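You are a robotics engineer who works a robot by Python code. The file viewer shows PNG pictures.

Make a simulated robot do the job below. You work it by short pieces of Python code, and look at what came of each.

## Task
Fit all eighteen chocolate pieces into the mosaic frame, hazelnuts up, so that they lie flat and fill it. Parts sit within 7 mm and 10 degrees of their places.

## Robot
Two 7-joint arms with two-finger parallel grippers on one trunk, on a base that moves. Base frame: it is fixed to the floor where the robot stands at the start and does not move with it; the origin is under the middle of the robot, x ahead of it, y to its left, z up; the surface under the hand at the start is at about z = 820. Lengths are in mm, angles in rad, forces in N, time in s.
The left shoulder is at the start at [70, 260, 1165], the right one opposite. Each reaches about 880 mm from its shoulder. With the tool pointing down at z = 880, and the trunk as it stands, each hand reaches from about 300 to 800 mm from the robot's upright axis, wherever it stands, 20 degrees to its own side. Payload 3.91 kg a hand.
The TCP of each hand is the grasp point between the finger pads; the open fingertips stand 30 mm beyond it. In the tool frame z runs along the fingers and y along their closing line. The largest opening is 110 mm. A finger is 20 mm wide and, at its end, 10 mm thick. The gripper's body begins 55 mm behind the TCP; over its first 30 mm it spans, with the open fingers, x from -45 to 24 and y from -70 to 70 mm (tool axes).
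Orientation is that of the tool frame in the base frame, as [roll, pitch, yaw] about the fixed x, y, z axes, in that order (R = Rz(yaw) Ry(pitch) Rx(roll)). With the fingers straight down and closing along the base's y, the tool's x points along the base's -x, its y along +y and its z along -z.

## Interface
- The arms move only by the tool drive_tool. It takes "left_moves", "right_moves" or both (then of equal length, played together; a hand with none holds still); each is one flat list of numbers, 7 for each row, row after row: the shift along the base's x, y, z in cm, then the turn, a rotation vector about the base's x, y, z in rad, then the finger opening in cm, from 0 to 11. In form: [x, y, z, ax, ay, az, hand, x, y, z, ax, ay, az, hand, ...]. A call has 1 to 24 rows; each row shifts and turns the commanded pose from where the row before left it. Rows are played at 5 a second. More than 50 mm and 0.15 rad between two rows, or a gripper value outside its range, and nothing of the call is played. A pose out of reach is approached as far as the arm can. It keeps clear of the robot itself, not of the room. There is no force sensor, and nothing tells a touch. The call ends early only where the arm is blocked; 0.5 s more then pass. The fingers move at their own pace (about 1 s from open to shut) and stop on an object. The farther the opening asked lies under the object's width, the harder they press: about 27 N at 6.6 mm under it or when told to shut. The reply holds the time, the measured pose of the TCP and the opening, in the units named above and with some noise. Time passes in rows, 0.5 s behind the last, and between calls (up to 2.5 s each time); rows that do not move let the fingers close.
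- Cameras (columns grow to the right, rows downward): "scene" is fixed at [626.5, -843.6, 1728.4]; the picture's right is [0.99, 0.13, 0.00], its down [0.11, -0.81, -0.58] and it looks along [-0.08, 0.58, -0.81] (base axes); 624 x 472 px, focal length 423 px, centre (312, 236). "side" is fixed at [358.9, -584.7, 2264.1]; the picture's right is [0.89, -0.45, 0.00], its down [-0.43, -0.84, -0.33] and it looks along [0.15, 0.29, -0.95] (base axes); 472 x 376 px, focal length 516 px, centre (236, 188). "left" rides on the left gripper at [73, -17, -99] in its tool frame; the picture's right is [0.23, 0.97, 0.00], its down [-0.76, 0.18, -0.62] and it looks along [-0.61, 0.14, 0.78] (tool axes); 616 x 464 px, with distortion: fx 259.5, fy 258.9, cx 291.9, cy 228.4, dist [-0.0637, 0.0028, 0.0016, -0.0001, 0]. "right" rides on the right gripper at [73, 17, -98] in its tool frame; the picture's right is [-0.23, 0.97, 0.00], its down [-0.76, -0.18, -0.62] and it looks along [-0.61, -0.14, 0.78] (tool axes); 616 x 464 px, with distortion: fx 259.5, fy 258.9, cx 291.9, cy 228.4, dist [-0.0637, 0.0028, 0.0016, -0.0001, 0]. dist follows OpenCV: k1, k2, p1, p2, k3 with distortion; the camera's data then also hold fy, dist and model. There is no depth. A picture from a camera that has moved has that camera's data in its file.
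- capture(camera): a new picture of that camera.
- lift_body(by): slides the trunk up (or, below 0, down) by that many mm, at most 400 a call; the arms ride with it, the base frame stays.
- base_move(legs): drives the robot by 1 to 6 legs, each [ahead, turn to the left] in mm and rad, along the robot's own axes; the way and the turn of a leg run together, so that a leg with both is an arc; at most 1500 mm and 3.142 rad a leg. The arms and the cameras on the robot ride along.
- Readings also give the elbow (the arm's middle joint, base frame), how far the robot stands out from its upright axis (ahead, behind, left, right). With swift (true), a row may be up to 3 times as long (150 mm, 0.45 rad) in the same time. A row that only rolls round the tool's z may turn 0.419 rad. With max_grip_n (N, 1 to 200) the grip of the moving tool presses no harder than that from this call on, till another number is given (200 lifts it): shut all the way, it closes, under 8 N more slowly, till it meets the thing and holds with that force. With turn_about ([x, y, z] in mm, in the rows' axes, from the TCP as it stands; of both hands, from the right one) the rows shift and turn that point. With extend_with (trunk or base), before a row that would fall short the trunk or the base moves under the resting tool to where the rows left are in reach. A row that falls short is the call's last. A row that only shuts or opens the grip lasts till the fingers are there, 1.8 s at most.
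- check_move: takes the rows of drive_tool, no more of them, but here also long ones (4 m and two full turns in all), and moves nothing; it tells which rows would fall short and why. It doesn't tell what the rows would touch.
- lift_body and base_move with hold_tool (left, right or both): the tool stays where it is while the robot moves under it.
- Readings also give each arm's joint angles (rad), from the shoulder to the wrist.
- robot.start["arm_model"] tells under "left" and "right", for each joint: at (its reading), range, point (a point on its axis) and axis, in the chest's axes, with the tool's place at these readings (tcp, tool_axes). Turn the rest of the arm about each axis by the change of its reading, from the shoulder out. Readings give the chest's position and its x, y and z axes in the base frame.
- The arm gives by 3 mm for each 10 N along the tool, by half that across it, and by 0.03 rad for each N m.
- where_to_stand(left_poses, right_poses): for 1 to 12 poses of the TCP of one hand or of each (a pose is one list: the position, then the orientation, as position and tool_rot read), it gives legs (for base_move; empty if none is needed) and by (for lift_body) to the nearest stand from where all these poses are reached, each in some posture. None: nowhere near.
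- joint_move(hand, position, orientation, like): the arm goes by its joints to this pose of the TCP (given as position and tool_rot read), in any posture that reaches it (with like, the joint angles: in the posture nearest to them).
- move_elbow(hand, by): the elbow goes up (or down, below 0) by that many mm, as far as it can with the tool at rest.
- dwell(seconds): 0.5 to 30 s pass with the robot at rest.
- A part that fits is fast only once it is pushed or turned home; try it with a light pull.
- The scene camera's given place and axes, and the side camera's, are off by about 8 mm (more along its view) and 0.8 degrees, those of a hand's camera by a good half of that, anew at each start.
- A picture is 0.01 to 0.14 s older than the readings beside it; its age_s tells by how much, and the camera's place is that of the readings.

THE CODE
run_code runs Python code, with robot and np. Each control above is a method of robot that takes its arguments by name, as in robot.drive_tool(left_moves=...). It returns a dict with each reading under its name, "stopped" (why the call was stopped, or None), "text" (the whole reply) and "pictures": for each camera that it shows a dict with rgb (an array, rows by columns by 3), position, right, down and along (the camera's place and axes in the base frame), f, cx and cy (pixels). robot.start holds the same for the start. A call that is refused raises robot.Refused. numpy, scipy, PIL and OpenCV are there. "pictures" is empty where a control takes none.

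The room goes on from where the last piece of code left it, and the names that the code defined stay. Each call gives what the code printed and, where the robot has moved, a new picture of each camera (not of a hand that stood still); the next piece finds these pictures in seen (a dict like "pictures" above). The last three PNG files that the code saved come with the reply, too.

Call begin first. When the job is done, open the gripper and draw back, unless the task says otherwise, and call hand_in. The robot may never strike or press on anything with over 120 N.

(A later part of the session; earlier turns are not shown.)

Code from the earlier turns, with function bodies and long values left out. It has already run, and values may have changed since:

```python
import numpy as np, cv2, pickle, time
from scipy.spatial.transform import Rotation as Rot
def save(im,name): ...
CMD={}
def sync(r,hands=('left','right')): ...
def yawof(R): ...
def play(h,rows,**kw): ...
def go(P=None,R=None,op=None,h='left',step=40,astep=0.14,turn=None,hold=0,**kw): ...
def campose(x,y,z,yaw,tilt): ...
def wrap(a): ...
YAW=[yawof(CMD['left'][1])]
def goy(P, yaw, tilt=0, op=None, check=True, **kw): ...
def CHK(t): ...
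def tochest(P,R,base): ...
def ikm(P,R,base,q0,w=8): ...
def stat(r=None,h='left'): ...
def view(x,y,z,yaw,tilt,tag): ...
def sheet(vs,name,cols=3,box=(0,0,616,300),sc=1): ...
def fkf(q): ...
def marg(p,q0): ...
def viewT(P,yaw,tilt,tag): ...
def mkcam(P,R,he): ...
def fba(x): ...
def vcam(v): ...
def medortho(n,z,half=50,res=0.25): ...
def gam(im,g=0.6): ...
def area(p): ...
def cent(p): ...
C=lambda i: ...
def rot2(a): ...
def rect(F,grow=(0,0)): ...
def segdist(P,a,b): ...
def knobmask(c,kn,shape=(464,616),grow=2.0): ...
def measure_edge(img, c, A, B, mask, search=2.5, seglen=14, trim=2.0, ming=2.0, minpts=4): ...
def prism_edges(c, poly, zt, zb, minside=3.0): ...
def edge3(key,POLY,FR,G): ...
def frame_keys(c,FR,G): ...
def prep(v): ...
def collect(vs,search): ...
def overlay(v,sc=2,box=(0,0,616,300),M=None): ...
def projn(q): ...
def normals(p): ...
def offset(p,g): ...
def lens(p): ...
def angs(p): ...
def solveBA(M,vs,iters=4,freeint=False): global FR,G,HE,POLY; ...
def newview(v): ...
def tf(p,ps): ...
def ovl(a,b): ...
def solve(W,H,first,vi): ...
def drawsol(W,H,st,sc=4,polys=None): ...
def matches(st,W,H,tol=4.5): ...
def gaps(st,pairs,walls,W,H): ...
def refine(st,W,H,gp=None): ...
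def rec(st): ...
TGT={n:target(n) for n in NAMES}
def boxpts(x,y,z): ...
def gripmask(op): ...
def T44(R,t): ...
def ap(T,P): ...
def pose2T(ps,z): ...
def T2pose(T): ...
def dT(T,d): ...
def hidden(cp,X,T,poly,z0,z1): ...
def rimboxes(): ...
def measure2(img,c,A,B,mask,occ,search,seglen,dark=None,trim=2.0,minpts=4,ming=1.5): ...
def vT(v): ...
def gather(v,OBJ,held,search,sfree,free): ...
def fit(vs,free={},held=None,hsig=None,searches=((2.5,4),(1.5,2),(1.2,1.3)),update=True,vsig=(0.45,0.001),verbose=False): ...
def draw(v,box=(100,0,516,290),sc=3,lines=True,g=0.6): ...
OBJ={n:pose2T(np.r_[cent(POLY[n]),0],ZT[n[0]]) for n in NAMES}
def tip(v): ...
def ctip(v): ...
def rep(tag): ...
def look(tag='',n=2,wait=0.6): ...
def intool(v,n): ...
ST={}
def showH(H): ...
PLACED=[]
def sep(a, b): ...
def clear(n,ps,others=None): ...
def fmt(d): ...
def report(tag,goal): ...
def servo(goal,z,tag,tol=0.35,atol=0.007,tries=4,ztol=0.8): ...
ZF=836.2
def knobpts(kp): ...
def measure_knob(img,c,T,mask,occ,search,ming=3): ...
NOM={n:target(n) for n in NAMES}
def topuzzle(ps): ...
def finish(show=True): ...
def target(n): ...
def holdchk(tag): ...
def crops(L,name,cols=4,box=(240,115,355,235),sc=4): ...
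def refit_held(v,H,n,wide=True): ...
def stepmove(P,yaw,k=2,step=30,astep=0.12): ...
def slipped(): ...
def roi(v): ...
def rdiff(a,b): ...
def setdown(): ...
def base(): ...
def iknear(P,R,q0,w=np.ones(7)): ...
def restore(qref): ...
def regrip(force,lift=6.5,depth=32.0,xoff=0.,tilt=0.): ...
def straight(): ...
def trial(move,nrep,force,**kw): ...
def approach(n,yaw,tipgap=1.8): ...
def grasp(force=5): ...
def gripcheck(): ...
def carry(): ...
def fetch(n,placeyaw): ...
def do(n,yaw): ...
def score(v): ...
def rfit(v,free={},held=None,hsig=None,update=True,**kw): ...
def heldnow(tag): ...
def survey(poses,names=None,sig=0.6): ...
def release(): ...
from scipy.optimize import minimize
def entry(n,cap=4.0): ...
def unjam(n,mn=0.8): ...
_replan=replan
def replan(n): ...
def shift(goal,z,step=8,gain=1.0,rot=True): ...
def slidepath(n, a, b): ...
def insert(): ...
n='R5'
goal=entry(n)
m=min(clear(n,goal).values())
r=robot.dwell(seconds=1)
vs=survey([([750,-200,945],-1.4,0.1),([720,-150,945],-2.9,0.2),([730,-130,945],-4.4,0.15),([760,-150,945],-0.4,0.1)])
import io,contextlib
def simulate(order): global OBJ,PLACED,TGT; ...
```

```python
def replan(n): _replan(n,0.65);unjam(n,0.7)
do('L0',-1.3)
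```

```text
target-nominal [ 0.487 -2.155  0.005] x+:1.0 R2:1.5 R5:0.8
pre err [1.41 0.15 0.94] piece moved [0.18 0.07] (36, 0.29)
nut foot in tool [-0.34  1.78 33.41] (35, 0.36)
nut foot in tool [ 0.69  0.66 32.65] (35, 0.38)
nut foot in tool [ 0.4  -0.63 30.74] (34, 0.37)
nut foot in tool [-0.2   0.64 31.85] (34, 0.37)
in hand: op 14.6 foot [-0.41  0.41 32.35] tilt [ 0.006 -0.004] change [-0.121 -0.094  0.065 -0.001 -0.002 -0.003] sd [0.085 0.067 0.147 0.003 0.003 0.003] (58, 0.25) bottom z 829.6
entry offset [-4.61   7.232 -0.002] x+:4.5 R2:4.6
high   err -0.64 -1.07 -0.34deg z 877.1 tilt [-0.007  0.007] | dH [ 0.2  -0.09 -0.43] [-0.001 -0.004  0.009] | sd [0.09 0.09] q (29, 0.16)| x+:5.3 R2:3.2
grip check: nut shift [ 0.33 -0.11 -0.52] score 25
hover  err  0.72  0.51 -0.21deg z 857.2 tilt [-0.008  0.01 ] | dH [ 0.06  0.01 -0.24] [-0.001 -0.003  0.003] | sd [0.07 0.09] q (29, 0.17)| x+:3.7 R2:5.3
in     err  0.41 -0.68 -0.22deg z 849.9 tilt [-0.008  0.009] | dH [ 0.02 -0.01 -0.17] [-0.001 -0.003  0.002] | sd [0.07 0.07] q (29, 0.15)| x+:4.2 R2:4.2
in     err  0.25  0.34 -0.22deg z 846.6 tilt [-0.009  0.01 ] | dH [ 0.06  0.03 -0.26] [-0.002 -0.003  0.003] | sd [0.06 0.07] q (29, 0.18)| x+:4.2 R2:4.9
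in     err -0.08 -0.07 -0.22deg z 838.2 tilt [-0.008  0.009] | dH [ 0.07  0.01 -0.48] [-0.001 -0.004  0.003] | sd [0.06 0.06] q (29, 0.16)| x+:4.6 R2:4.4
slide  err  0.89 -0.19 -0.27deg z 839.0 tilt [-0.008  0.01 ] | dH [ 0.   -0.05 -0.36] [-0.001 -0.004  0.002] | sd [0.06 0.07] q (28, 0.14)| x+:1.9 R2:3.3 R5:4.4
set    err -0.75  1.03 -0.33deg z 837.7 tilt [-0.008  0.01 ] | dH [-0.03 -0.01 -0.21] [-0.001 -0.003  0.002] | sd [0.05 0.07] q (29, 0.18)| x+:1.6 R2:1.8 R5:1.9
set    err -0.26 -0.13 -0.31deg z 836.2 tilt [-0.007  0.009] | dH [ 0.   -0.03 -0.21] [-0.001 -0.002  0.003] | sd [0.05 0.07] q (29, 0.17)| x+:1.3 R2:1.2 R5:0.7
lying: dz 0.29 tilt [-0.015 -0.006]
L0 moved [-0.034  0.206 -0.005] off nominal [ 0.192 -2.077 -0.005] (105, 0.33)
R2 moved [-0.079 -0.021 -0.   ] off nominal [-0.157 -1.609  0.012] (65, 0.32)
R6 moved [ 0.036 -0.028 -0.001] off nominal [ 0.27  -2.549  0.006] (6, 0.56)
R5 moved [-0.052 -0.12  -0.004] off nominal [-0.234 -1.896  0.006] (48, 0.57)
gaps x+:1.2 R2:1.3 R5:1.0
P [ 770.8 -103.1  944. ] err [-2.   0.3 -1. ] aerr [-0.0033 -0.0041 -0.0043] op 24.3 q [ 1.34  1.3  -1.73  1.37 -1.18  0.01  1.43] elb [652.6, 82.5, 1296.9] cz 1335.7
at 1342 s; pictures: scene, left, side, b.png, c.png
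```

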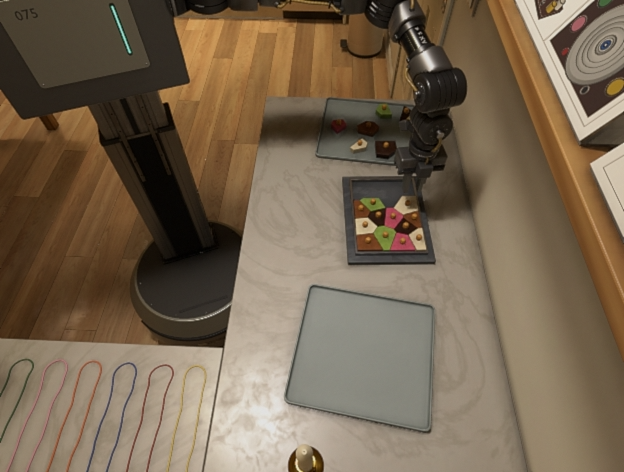

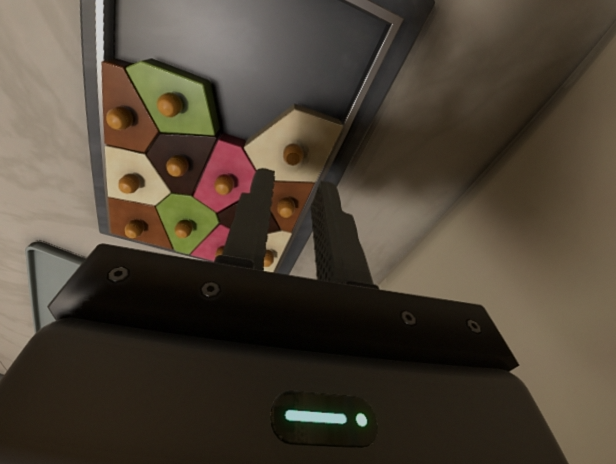

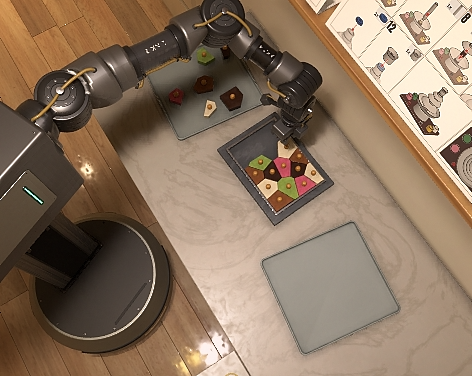

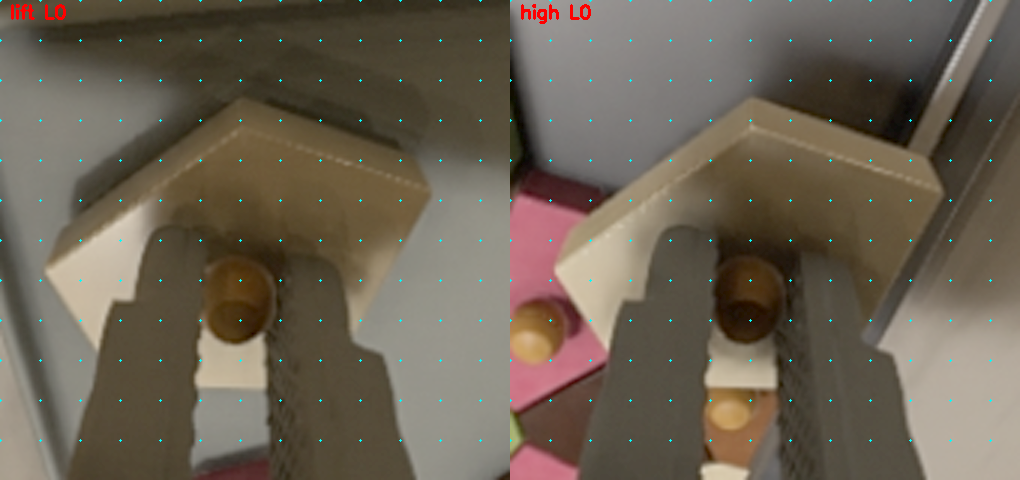

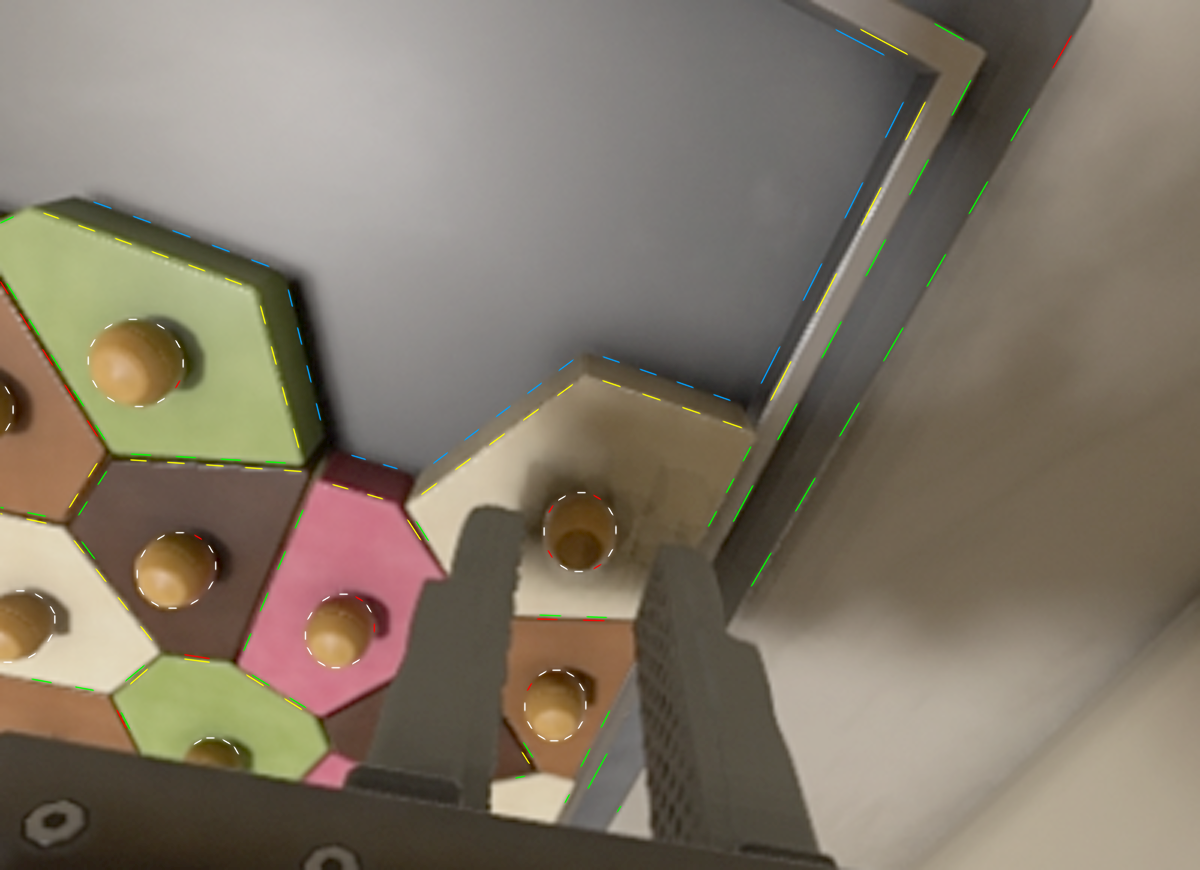

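```python
import inspect
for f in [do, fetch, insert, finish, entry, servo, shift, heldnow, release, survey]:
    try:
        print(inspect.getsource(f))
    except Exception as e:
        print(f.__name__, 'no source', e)
print(PLACED)
print(stat())
```

```text
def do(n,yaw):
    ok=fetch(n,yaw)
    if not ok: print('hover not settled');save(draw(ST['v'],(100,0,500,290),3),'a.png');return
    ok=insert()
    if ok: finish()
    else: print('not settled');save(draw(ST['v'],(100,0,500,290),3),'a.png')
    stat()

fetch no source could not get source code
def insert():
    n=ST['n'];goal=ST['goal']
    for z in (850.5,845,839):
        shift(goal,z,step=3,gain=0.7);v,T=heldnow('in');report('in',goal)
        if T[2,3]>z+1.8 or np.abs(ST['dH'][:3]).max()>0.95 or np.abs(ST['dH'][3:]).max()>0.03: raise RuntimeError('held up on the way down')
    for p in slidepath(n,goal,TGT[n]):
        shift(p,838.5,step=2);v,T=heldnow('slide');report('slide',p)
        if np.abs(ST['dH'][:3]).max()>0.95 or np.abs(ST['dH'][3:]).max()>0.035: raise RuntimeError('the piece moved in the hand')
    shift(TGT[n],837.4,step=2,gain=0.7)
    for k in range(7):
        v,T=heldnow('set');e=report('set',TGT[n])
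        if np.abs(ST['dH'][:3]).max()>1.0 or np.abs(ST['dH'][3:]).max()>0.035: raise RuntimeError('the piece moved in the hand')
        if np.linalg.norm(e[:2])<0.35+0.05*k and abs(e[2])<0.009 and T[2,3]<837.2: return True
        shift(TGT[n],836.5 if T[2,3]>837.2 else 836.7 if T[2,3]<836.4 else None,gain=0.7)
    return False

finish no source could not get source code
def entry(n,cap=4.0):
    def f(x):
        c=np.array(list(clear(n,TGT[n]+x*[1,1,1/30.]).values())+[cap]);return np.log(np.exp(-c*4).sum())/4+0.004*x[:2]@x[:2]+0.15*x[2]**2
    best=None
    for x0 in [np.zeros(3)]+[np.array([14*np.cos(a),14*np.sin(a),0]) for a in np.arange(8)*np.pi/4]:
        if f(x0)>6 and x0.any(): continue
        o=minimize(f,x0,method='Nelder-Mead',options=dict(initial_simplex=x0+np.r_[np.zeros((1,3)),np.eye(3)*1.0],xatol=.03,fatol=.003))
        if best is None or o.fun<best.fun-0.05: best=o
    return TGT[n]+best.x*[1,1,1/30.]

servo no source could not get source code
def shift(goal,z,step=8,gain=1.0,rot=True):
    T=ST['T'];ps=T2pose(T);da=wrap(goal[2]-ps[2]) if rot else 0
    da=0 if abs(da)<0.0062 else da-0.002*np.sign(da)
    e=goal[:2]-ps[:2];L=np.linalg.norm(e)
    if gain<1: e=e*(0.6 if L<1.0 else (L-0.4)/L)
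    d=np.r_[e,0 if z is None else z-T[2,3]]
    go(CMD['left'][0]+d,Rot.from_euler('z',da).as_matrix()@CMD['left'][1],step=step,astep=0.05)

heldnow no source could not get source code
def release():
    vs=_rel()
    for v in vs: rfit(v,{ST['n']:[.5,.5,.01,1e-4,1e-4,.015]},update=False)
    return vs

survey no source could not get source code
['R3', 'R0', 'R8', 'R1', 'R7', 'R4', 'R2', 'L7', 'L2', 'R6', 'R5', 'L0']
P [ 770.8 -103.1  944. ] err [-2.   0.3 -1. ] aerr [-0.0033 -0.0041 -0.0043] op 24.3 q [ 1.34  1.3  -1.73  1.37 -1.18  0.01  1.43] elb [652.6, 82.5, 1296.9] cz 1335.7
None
at 1342 s; pictures: none, as the robot has not moved
```

```python
do('L4',-1.3)
```

```text
target-nominal [ 0.379 -2.222 -0.003] R7:-0.4 R4:1.3 R2:0.7 L0:1.3
target eased [ 0.274 -1.384 -0.014] R7:0.6 R4:1.4 R2:1.5 L0:1.7
pre err [ 2.6  -0.31  0.16] piece moved [0.04 0.01] (30, 0.34)
nut foot in tool [-0.48 -0.07 32.47] (26, 0.6)
in hand: op 14.6 foot [-0.18  0.41 32.64] tilt [ 0.004 -0.004] change [ 0.214 -0.091  0.05  -0.001 -0.001  0.015] sd [0.108 0.071 0.159 0.003 0.003 0.005] (37, 0.29) bottom z 830.6
entry offset [-0.234  6.289  0.007] R4:4.7 L0:4.7
high   err  1.19 -0.27  0.10deg z 878.5 tilt [-0.002  0.001] | dH [ 0.49  0.05 -0.38] [ 0.001 -0.001 -0.001] | sd [0.1  0.09] q (22, 0.42)| R4:5.6 L0:3.5
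grip check: nut shift [ 0.62  0.04 -0.62] score 14
hover  err -0.11  0.22  0.07deg z 856.0 tilt [-0.003  0.001] | dH [ 0.31  0.15 -0.25] [ 0.    -0.001 -0.004] | sd [0.09 0.07] q (22, 0.45)| R4:4.8 L0:4.9
in     err -0.38 -0.32  0.05deg z 849.6 tilt [-0.003  0.001] | dH [ 0.36  0.05 -0.46] [-0.    -0.002 -0.003] | sd [0.08 0.06] q (23, 0.41)| R4:4.2 L0:4.9
in     err  0.54  0.42  0.07deg z 845.7 tilt [-0.003  0.001] | dH [ 0.37  0.04 -0.48] [-0.    -0.002 -0.003] | sd [0.08 0.06] q (24, 0.39)| R4:5.4 L0:4.4
in     err -0.27  0.23  0.07deg z 838.9 tilt [-0.003  0.001] | dH [ 0.37  0.07 -0.9 ] [-0.002 -0.005 -0.004] | sd [0.08 0.05] q (24, 0.31)| R4:4.6 L0:5.0
set    err -0.22  0.25  0.44deg z 837.4 tilt [-0.003  0.001] | dH [ 0.36  0.1  -0.85] [-0.002 -0.004 -0.006] | sd [0.07 0.06] q (24, 0.32)| R7:0.8 R4:1.5 R2:1.8 L0:2.1
set    err -0.05  0.19 -0.07deg z 836.9 tilt [-0.003  0.001] | dH [ 0.35  0.08 -0.64] [-0.002 -0.002 -0.001] | sd [0.07 0.06] q (24, 0.37)| R7:0.8 R4:1.4 R2:1.7 L0:1.8
lying: dz 0.74 tilt [-0.016 -0.002]
L4 moved [0.126 0.97  0.006] off nominal [ 0.353 -0.227 -0.009] (92, 0.4)
R7 moved [-0.117 -0.02  -0.001] off nominal [ 0.119 -1.599 -0.015] (21, 0.54)
R4 moved [-0.13   0.197 -0.   ] off nominal [ 0.35  -1.633 -0.   ] (92, 0.23)
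R2 moved [-0.18  -0.232  0.001] off nominal [-0.336 -1.841  0.013] (23, 0.41)
L0 moved [-0.108 -0.038 -0.   ] off nominal [ 0.084 -2.116 -0.005] (44, 0.48)
gaps R7:1.7 R4:2.2 R2:2.9 L0:2.1
P [723.2 -86.1 945. ] err [-3.1  0.   0. ] aerr [-0.0021 -0.0012 -0.0011] op 25.5 q [ 1.35  1.39 -1.77  1.62 -1.15 -0.06  1.57] elb [648.2, 112.5, 1309.2] cz 1335.4
at 1370 s; pictures: scene, left, side, b.png, c.png
```

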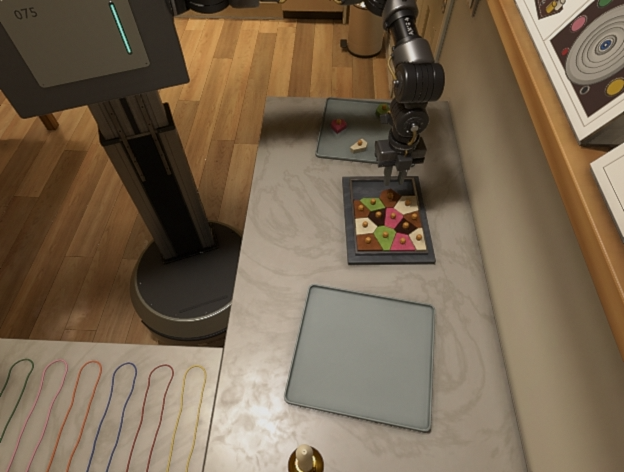

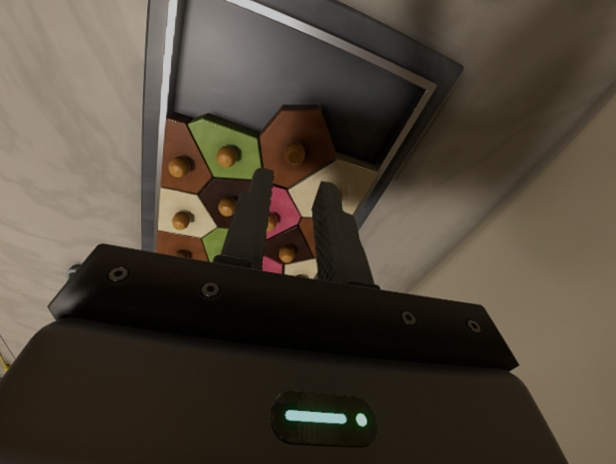

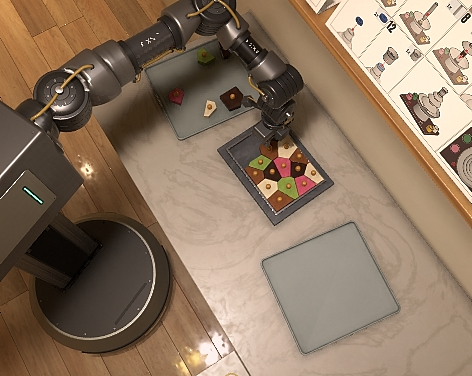

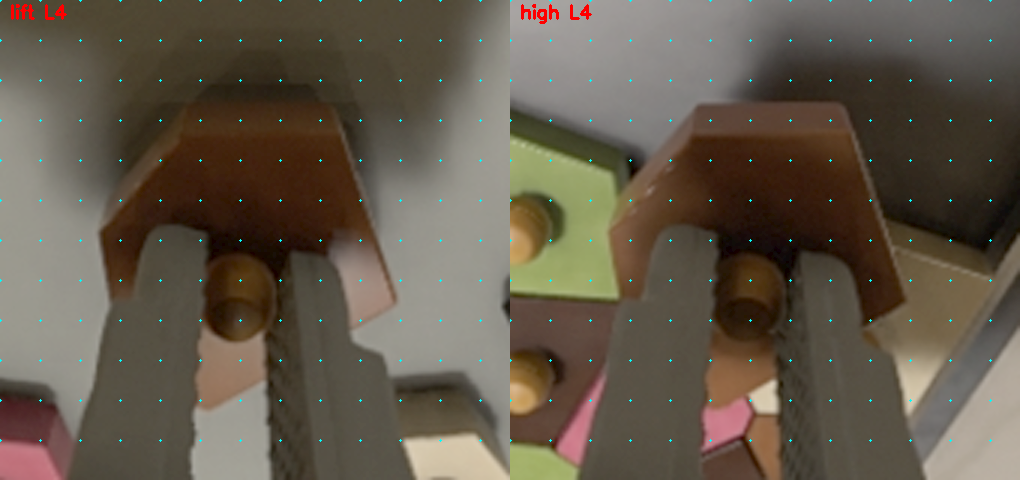

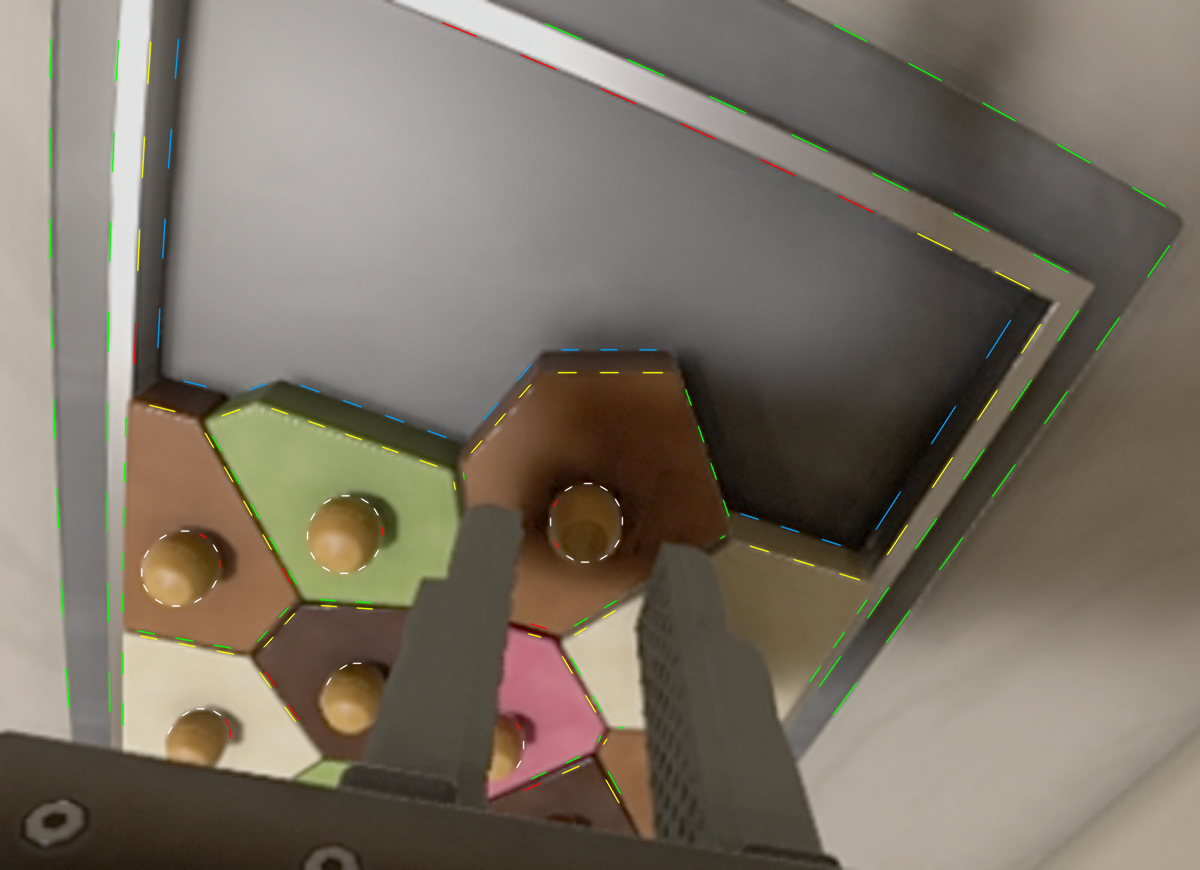

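```python
vs=survey([([720,-110,945],-2.2,0.1),([700,-110,945],-0.6,0.1)])
for n in ['L1','L6','L5','L3','L8']:
    print(n,NOM[n].round(2),TGT[n].round(2),fmt(clear(n,TGT[n])))
stat()
```

```text
R3 moved [ 0.159 -0.47   0.004] off nominal [-0.911 -0.658 -0.002] (10, 0.73) | x-:0.3 y-:0.7 R0:1.3 R1:1.5
R0 moved [-0.159  0.111 -0.001] off nominal [-0.429 -0.775 -0.007] (29, 0.23) | x-:0.6 R3:1.3 R8:1.5 R1:1.2 R7:0.8
R8 moved [ 0.191  0.144 -0.004] off nominal [-0.021 -0.612 -0.008] (50, 0.35) | x-:1.0 R0:1.5 R7:1.8 R4:1.1
R1 moved [-0.008  0.152  0.003] off nominal [-0.774 -1.168  0.006] (39, 0.27) | y-:0.3 R3:1.5 R0:1.2 R7:1.3 R2:1.1 L7:1.9 R6:1.3
R7 moved [-0.036  0.36  -0.023] off nominal [ 0.084 -1.238 -0.038] (43, 0.48) | R0:0.8 R8:1.8 R1:1.3 R4:0.8 R2:-0.1 L4:1.5
R4 moved [ 0.088 -0.096 -0.003] off nominal [ 0.439 -1.729 -0.004] (55, 0.26) | R8:1.1 R7:0.8 R2:3.7 L4:2.1
R2 moved [ 0.145  0.208 -0.001] off nominal [-0.191 -1.632  0.012] (48, 0.27) | R1:1.1 R7:-0.1 R4:3.7 R6:2.1 R5:1.2 L0:1.5 L4:2.4
L7 moved [0.167 0.058 0.002] off nominal [-0.426 -1.27   0.002] (17, 0.3) | y-:0.0 R1:1.9 L2:2.7 R6:0.3
L2 moved [ 0.115 -0.219 -0.001] off nominal [ 0.792 -1.189 -0.   ] (4, 0.08) | x+:0.8 y-:0.0 L7:2.7 R6:1.4 R5:0.6
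R6 moved [-0.247  0.159  0.004] off nominal [ 0.023 -2.39   0.01 ] (25, 0.5) | R1:1.3 R2:2.1 L7:0.3 L2:1.4 R5:1.7
R5 moved [ 0.019 -0.117  0.014] off nominal [-0.214 -2.013  0.02 ] (37, 0.5) | x+:1.3 R2:1.2 L2:0.6 R6:1.7 L0:0.6
L0 moved [ 0.377  0.    -0.   ] off nominal [ 0.461 -2.116 -0.005] (61, 0.45) | x+:0.9 R2:1.5 R5:0.6 L4:2.2
L4 moved [-0.007 -0.322  0.009] off nominal [ 0.347 -0.549 -0.   ] (54, 0.23) | R7:1.5 R4:2.1 R2:2.4 L0:2.2
L1 [675.39 -72.3   -0.78] [675.8  -73.61  -0.78] R4:2.1 L4:1.5
L6 [637.96 -75.91   0.33] [638.32 -76.49   0.33] x-:1.7 R8:1.2 R4:2.4
L5 [647.71 -38.44  -0.78] [647.99 -38.83  -0.78] x-:1.3 y+:1.7
L3 [701.17 -36.3    1.39] [701.45 -37.26   1.39] y+:2.2 L4:1.0
L8 [760.65 -38.43  -1.56] [760.68 -39.68  -1.56] x+:1.6 y+:2.5 L0:2.5 L4:0.9
P [ 696.7 -110.6  944.8] err [-3.3 -0.6 -0.2] aerr [ 0.0026 -0.0042 -0.003 ] op 109.8 q [ 1.42  1.3  -1.83  1.63 -1.24  0.    2.37] elb [655.5, 81.9, 1301.8] cz 1330.8
at 1376 s; pictures: scene, left, side
```

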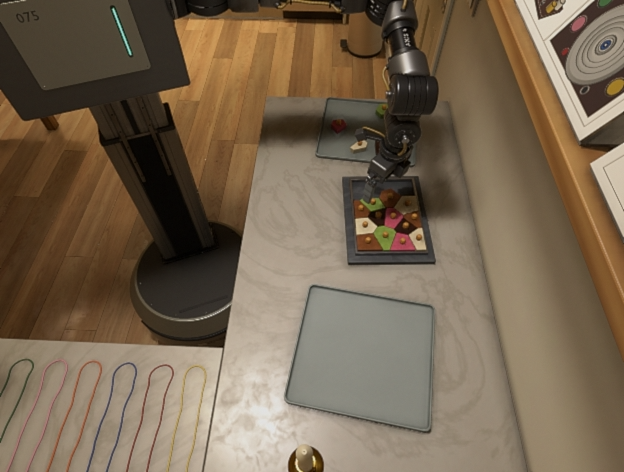

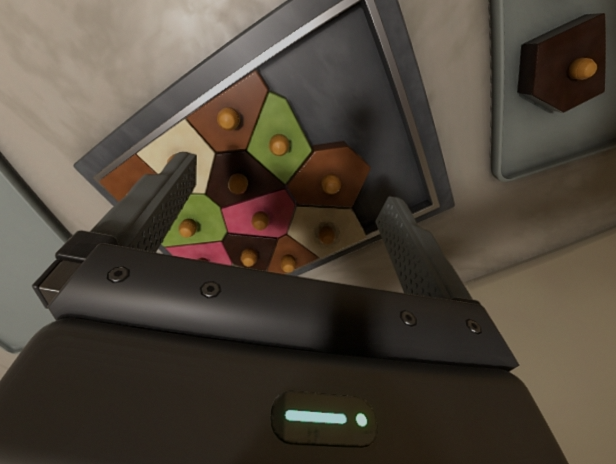

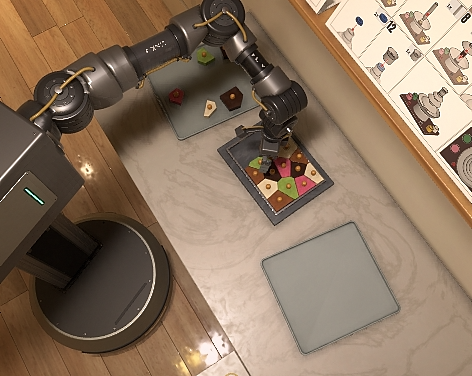

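```python
do('L1',-1.4)
```

```text
target-nominal [ 0.635 -2.032 -0.001] R4:1.4 L4:1.1
pre err [1.33 0.17 0.25] piece moved [-0.07  0.26] (28, 0.31)
nut foot in tool [ 0.23  1.41 32.57] (25, 0.33)
nut foot in tool [ 0.64  1.24 31.2 ] (24, 0.38)
nut foot in tool [ 0.03  0.38 32.27] (23, 0.56)
in hand: op 14.6 foot [-0.22  0.38 32.2 ] tilt [-0.004 -0.   ] change [-0.226 -0.108 -0.08  -0.001  0.001  0.006] sd [0.11  0.092 0.187 0.003 0.003 0.008] (28, 0.55) bottom z 830.0
entry offset [-3.14   3.211  0.   ] R4:4.9 L4:4.9
high   err -1.95 -0.97  0.19deg z 878.5 tilt [-0.006 -0.001] | dH [ 0.08  0.05 -0.25] [-0.     0.001  0.008] | sd [0.1  0.09] q (10, 0.32)| R4:4.2
grip check: nut shift [ 0.28 -0.03 -0.67] score 9
hover  err  0.36  0.90 -0.04deg z 856.0 tilt [-0.007 -0.002] | dH [ 0.13  0.13 -0.23] [-0.     0.    -0.001] | sd [0.09 0.08] q (12, 0.36)| R4:5.8 L4:4.8
in     err  1.72  0.97 -0.02deg z 850.8 tilt [-0.006 -0.004] | dH [ 0.14  0.02 -0.26] [-0.001  0.001  0.005] | sd [0.09 0.07] q (12, 0.41)| R4:5.7 L4:3.5
in     err  0.09 -0.69 -0.03deg z 845.4 tilt [-0.006 -0.003] | dH [ 0.16  0.12 -0.27] [ 0.    -0.     0.005] | sd [0.08 0.07] q (14, 0.37)| R4:4.2 L4:4.7
in     err  0.17 -0.96 -0.00deg z 839.5 tilt [-0.007 -0.004] | dH [ 0.19  0.09 -0.33] [ 0.001 -0.001  0.007] | sd [0.08 0.06] q (16, 0.49)| R4:4.0 L4:4.5
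set    err -0.98  0.05  0.01deg z 837.5 tilt [-0.007 -0.003] | dH [ 0.18  0.1  -0.28] [ 0.001 -0.001  0.007] | sd [0.07 0.06] q (15, 0.47)| R4:1.5 L4:2.1
set    err -0.03  1.16 -0.02deg z 836.2 tilt [-0.006 -0.003] | dH [ 0.13  0.06 -0.28] [ 0.    -0.001  0.01 ] | sd [0.08 0.06] q (15, 0.36)| R4:2.5 L4:1.4
set    err  0.33  0.07 -0.02deg z 836.0 tilt [-0.006 -0.002] | dH [ 0.14  0.08 -0.27] [ 0.    -0.001  0.009] | sd [0.08 0.06] q (15, 0.27)| R4:1.4 L4:0.8
lying: dz 0.25 tilt [-0.008 -0.006]
L1 moved [ 0.115  0.179 -0.008] off nominal [ 1.08  -1.787 -0.009] (70, 0.39)
R4 moved [-0.026 -0.11  -0.001] off nominal [ 0.413 -1.84  -0.004] (39, 0.2)
L4 moved [ 0.182  0.317 -0.001] off nominal [ 0.529 -0.232 -0.001] (44, 0.53)
gaps R4:1.5 L4:0.9
P [676.4 -72.7 945.3] err [-1.3  0.2  0.3] aerr [-0.0015 -0.0029 -0.0028] op 25.0 q [ 1.33  1.46 -1.76  1.85 -1.16 -0.14  1.62] elb [640.7, 137.2, 1307.9] cz 1330.6
at 1409 s; pictures: scene, left, side, b.png, c.png
```

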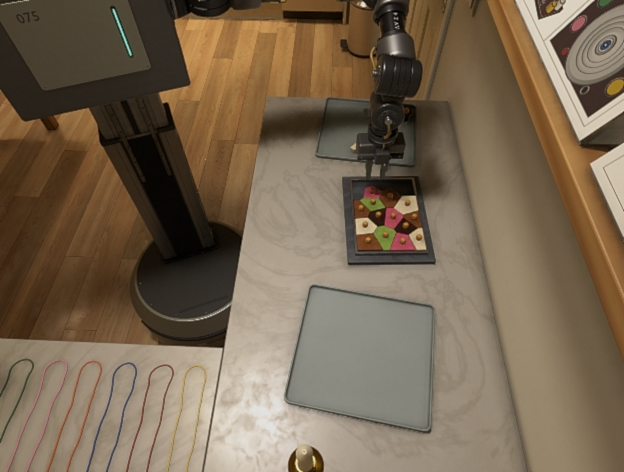

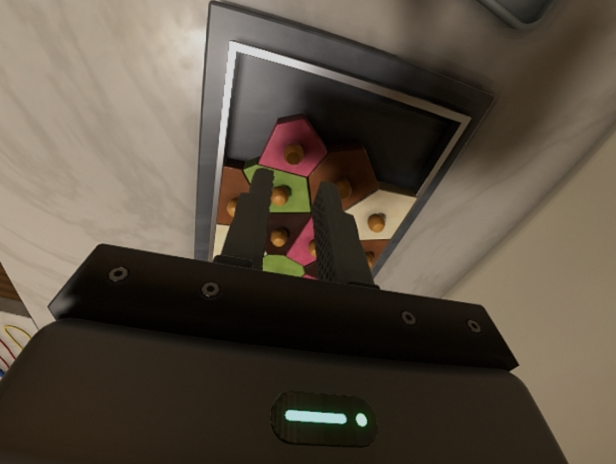

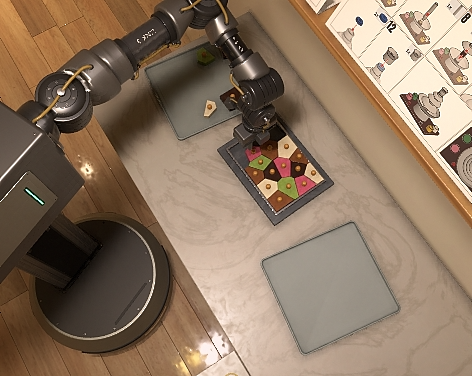

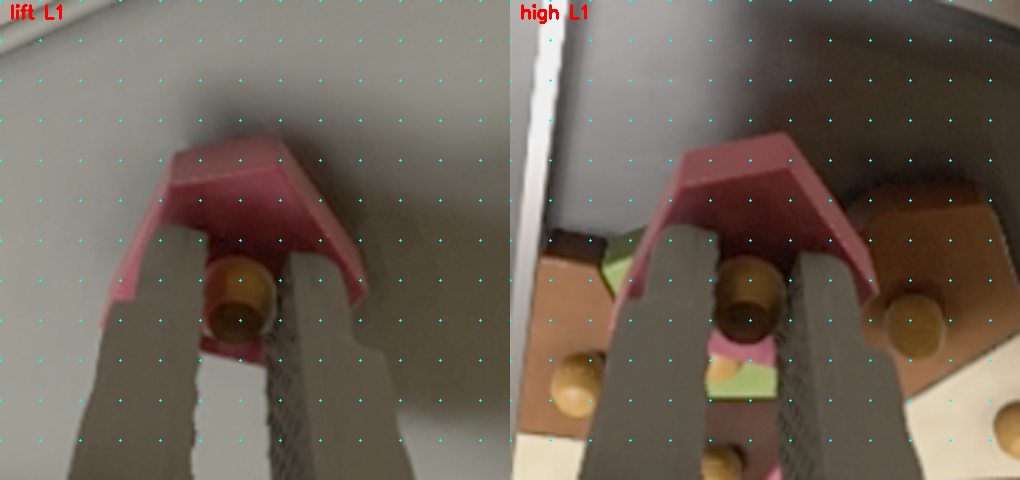

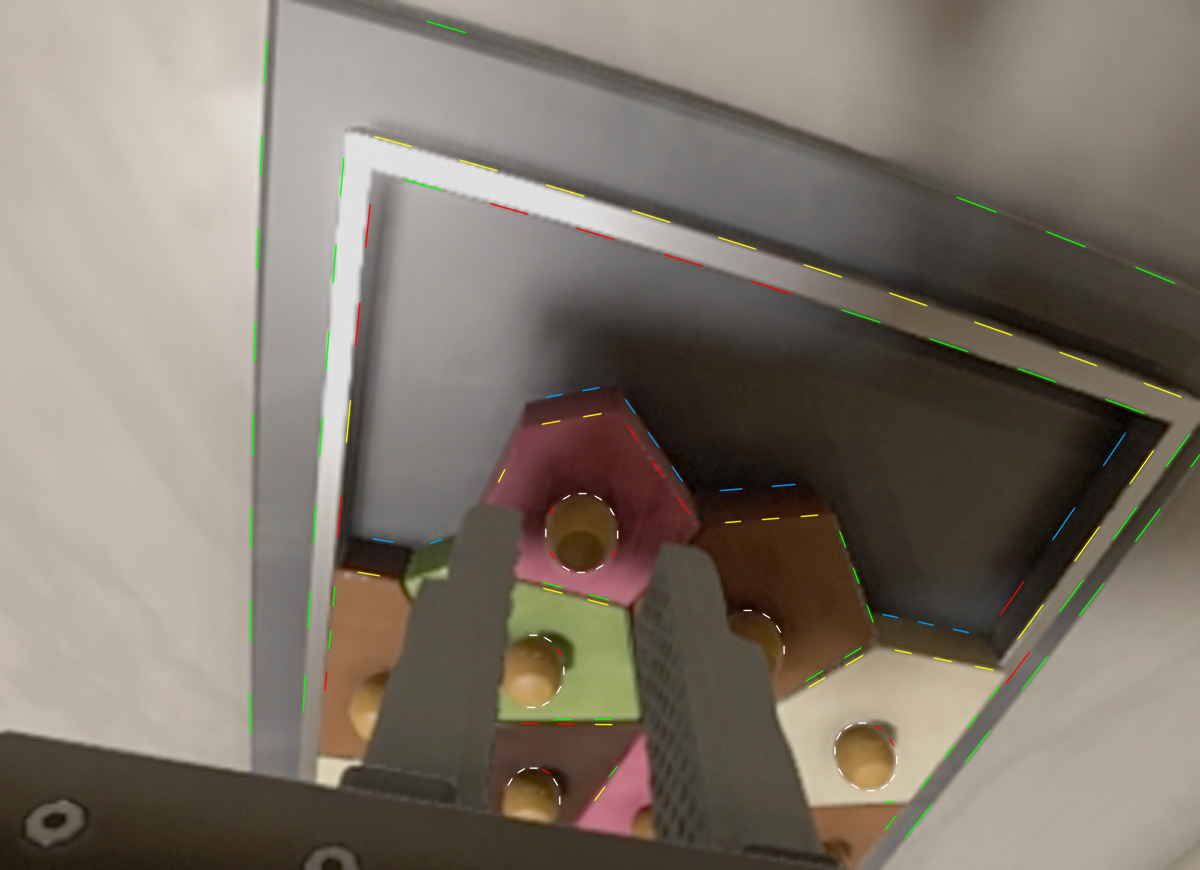

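```python
ok=fetch('L6',-1.4); print(ok)
save(draw(ST['v'],(100,0,500,290),3),'a.png')
print(ST['goal'],TGT['L6'],[ (p-TGT['L6']).round(2) for p in slidepath('L6',ST['goal'],TGT['L6'])])
stat()
```

```text
target-nominal [ 0.688 -1.776 -0.003] x-:1.8 R8:0.0 R4:1.4 L1:1.9
target eased [ 0.581 -1.17  -0.003] x-:1.7 R8:0.6 R4:1.9 L1:2.0
pre err [ 3.35  0.81 -1.16] piece moved [ 0.29 -0.01] (25, 0.33)
nut foot in tool [ 0.63 -0.55 31.58] (22, 0.36)
nut foot in tool [-0.42  0.78 31.94] (22, 0.37)
in hand: op 14.2 foot [-0.32  0.6  31.97] tilt [ 0.006 -0.001] change [ 0.163  0.08  -0.044  0.001 -0.001  0.006] sd [0.136 0.121 0.178 0.003 0.003 0.008] (26, 0.34) bottom z 829.9
entry offset [-0.477 13.522  0.007] x-:3.5 y+:5.4 L1:3.5
high   err  0.38 -0.83 -0.34deg z 876.9 tilt [0.003 0.003] | dH [0.07 0.05 0.12] [-0.    -0.001 -0.003] | sd [0.1 0.1] q (13, 0.31)| x-:3.5 L1:3.1
grip check: nut shift [-0.54  0.25  1.58] score 11
hover  err -0.41  0.04 -0.31deg z 857.1 tilt [0.003 0.004] | dH [-0.02 -0.    0.12] [-0.    -0.002 -0.001] | sd [0.08 0.08] q (13, 0.31)| x-:2.9 y+:5.2 L1:4.0
True
[638.06327054 -63.56169165   0.3351792 ] [638.54062474 -77.08320571   0.32832853] [array([-0.32,  9.01,  0.  ]), array([-0.16,  4.51,  0.  ])]
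P [637.6 -64.3 907.3] err [-1.7 -2.1  0.8] aerr [-0.0023  0.0001 -0.0057] op 14.2 q [ 1.16  1.44 -1.76  1.92 -1.03 -0.24  1.68] elb [642.6, 133.4, 1294.2] cz 1333.7
at 1427 s; pictures: scene, left, side, b.png, a.png
```

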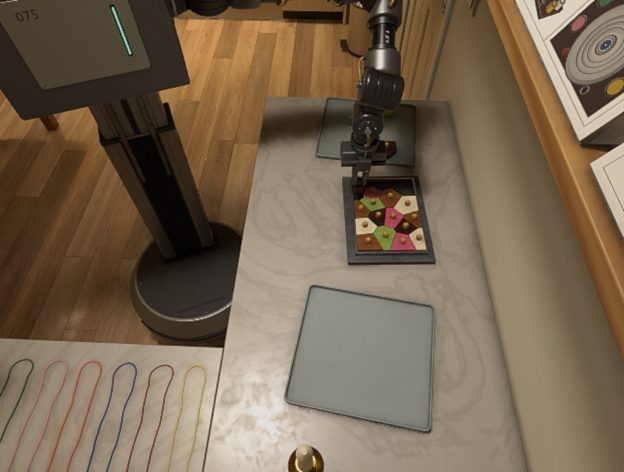

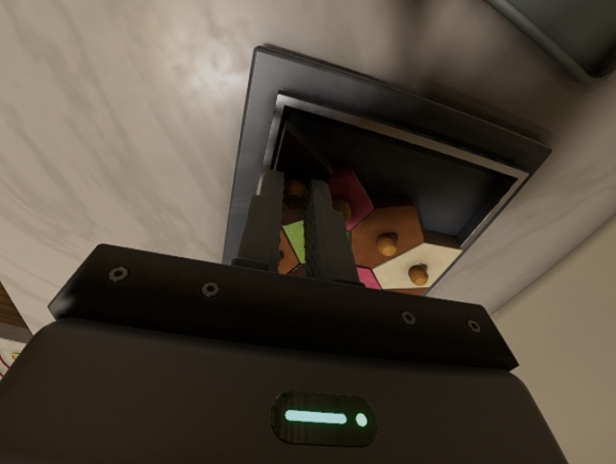

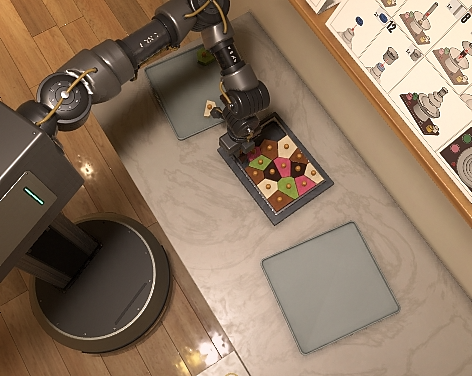

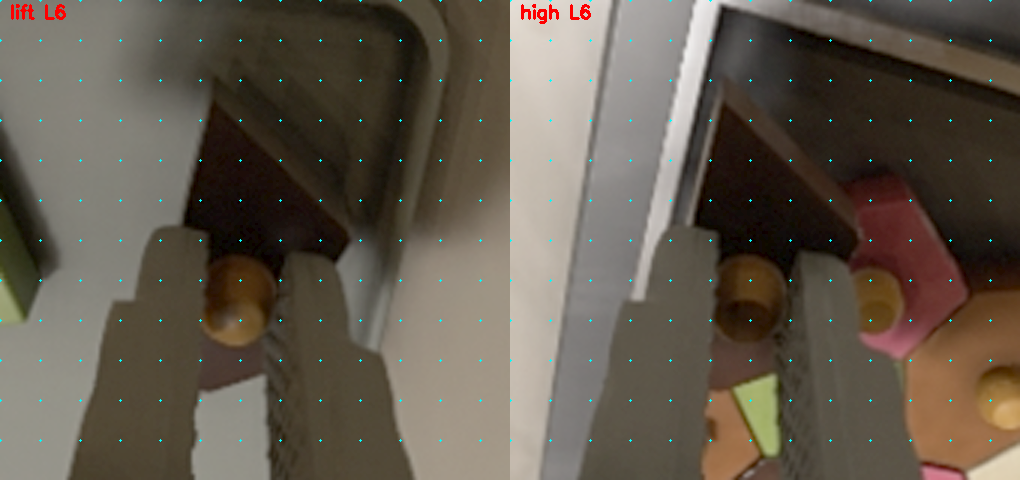

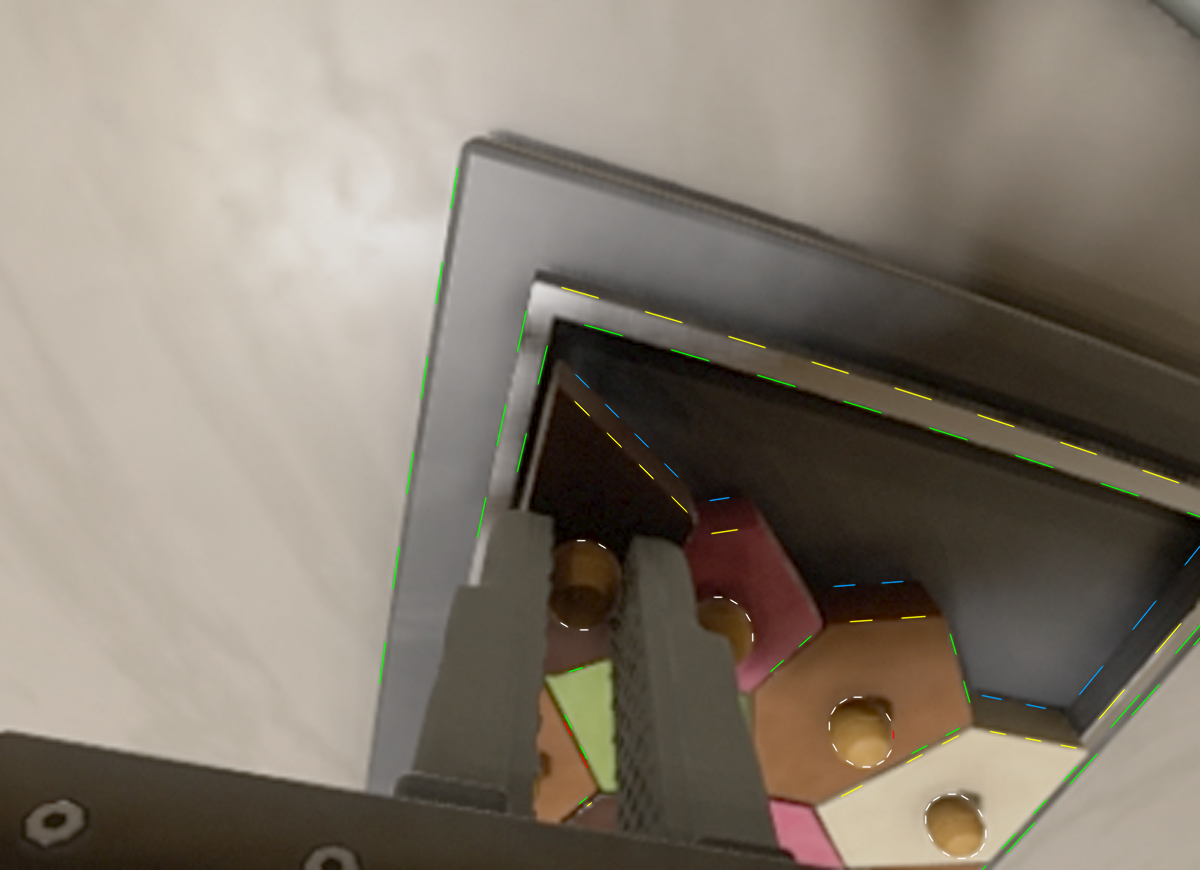

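```python
ok=insert(); print(ok)
if ok: finish()
else: save(draw(ST['v'],(100,0,500,290),3),'a.png')
stat()
```

```text
in     err -0.37 -0.36 -0.30deg z 850.8 tilt [0.003 0.004] | dH [ 0.01 -0.25  0.31] [-0.001  0.     0.003] | sd [0.08 0.08] q (12, 0.2)| x-:2.9 y+:5.6 L1:3.9
in     err  0.06  0.52 -0.33deg z 844.6 tilt [0.004 0.004] | dH [0.04 0.06 0.09] [-0.    -0.001 -0.004] | sd [0.08 0.08] q (12, 0.48)| x-:3.4 y+:4.8 L1:3.6
in     err  0.14 -0.39 -0.30deg z 838.5 tilt [0.002 0.004] | dH [0.05 0.06 0.12] [-0.    -0.002 -0.   ] | sd [0.07 0.07] q (12, 0.36)| x-:3.4 y+:5.7 L1:3.4
slide  err  0.75  0.08 -0.19deg z 840.0 tilt [0.003 0.005] | dH [0.08 0.1  0.08] [-0.    -0.001 -0.003] | sd [0.07 0.07] q (12, 0.37)| x-:3.5 L1:2.3
slide  err -0.67  0.41 -0.03deg z 837.8 tilt [0.002 0.005] | dH [-0.06  0.03  0.12] [ 0.    -0.002 -0.006] | sd [0.07 0.07] q (12, 0.26)| x-:1.7 R8:5.6 R4:6.0 L1:3.2
set    err  0.14  0.62  0.13deg z 837.3 tilt [0.003 0.004] | dH [-0.02 -0.2   0.4 ] [ 0.    -0.001 -0.001] | sd [0.06 0.07] q (13, 0.24)| x-:2.0 R8:1.2 R4:2.3 L1:1.9
set    err  0.14  0.77  0.14deg z 837.2 tilt [0.003 0.004] | dH [-0.02 -0.14  0.34] [ 0.    -0.001 -0.002] | sd [0.06 0.07] q (13, 0.2)| x-:2.1 R8:1.4 R4:2.4 L1:1.9
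set    err  0.52 -0.38  0.13deg z 836.5 tilt [0.002 0.004] | dH [ 0.01 -0.05  0.22] [ 0.    -0.002 -0.001] | sd [0.06 0.06] q (13, 0.32)| x-:2.3 R8:0.2 R4:1.3 L1:1.4
set    err -0.39 -0.54  0.12deg z 836.1 tilt [0.002 0.003] | dH [ 0.01 -0.07  0.28] [ 0.    -0.001 -0.002] | sd [0.07 0.06] q (13, 0.19)| x-:1.3 R8:0.2 R4:1.8 L1:2.3
set    err -0.34 -0.57  0.13deg z 836.1 tilt [0.002 0.003] | dH [ 0.04 -0.08  0.27] [-0.    -0.001 -0.001] | sd [0.07 0.06] q (13, 0.27)| x-:1.4 R8:0.1 R4:1.8 L1:2.3
set    err -0.25  0.35  0.12deg z 836.9 tilt [0.002 0.004] | dH [ 0.02 -0.06  0.27] [ 0.    -0.001 -0.001] | sd [0.07 0.07] q (13, 0.2)| x-:1.6 R8:1.0 R4:2.4 L1:2.3
True
lying: dz 2.10 tilt [-0.034 -0.026]
L6 moved [-0.185  0.177  0.013] off nominal [ 0.144 -0.639  0.013] (69, 0.46)
R8 moved [-0.04  -0.318  0.002] off nominal [-0.061 -0.93  -0.006] (35, 0.45)
R4 moved [-0.001  0.063 -0.   ] off nominal [ 0.411 -1.777 -0.004] (14, 0.07)
L1 moved [ 0.25  -0.027  0.001] off nominal [ 1.33  -1.814 -0.008] (49, 0.25)
gaps x-:1.3 R8:1.5 R4:2.4 L1:2.5
P [638.2 -75.4 945.6] err [-1.7  0.1  0.6] aerr [-0.0035  0.0009 -0.0027] op 25.3 q [ 1.23  1.45 -1.67  1.98 -1.18 -0.2   1.74] elb [642.9, 139.0, 1303.7] cz 1333.7
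at 1445 s; pictures: scene, left, side, c.png
```

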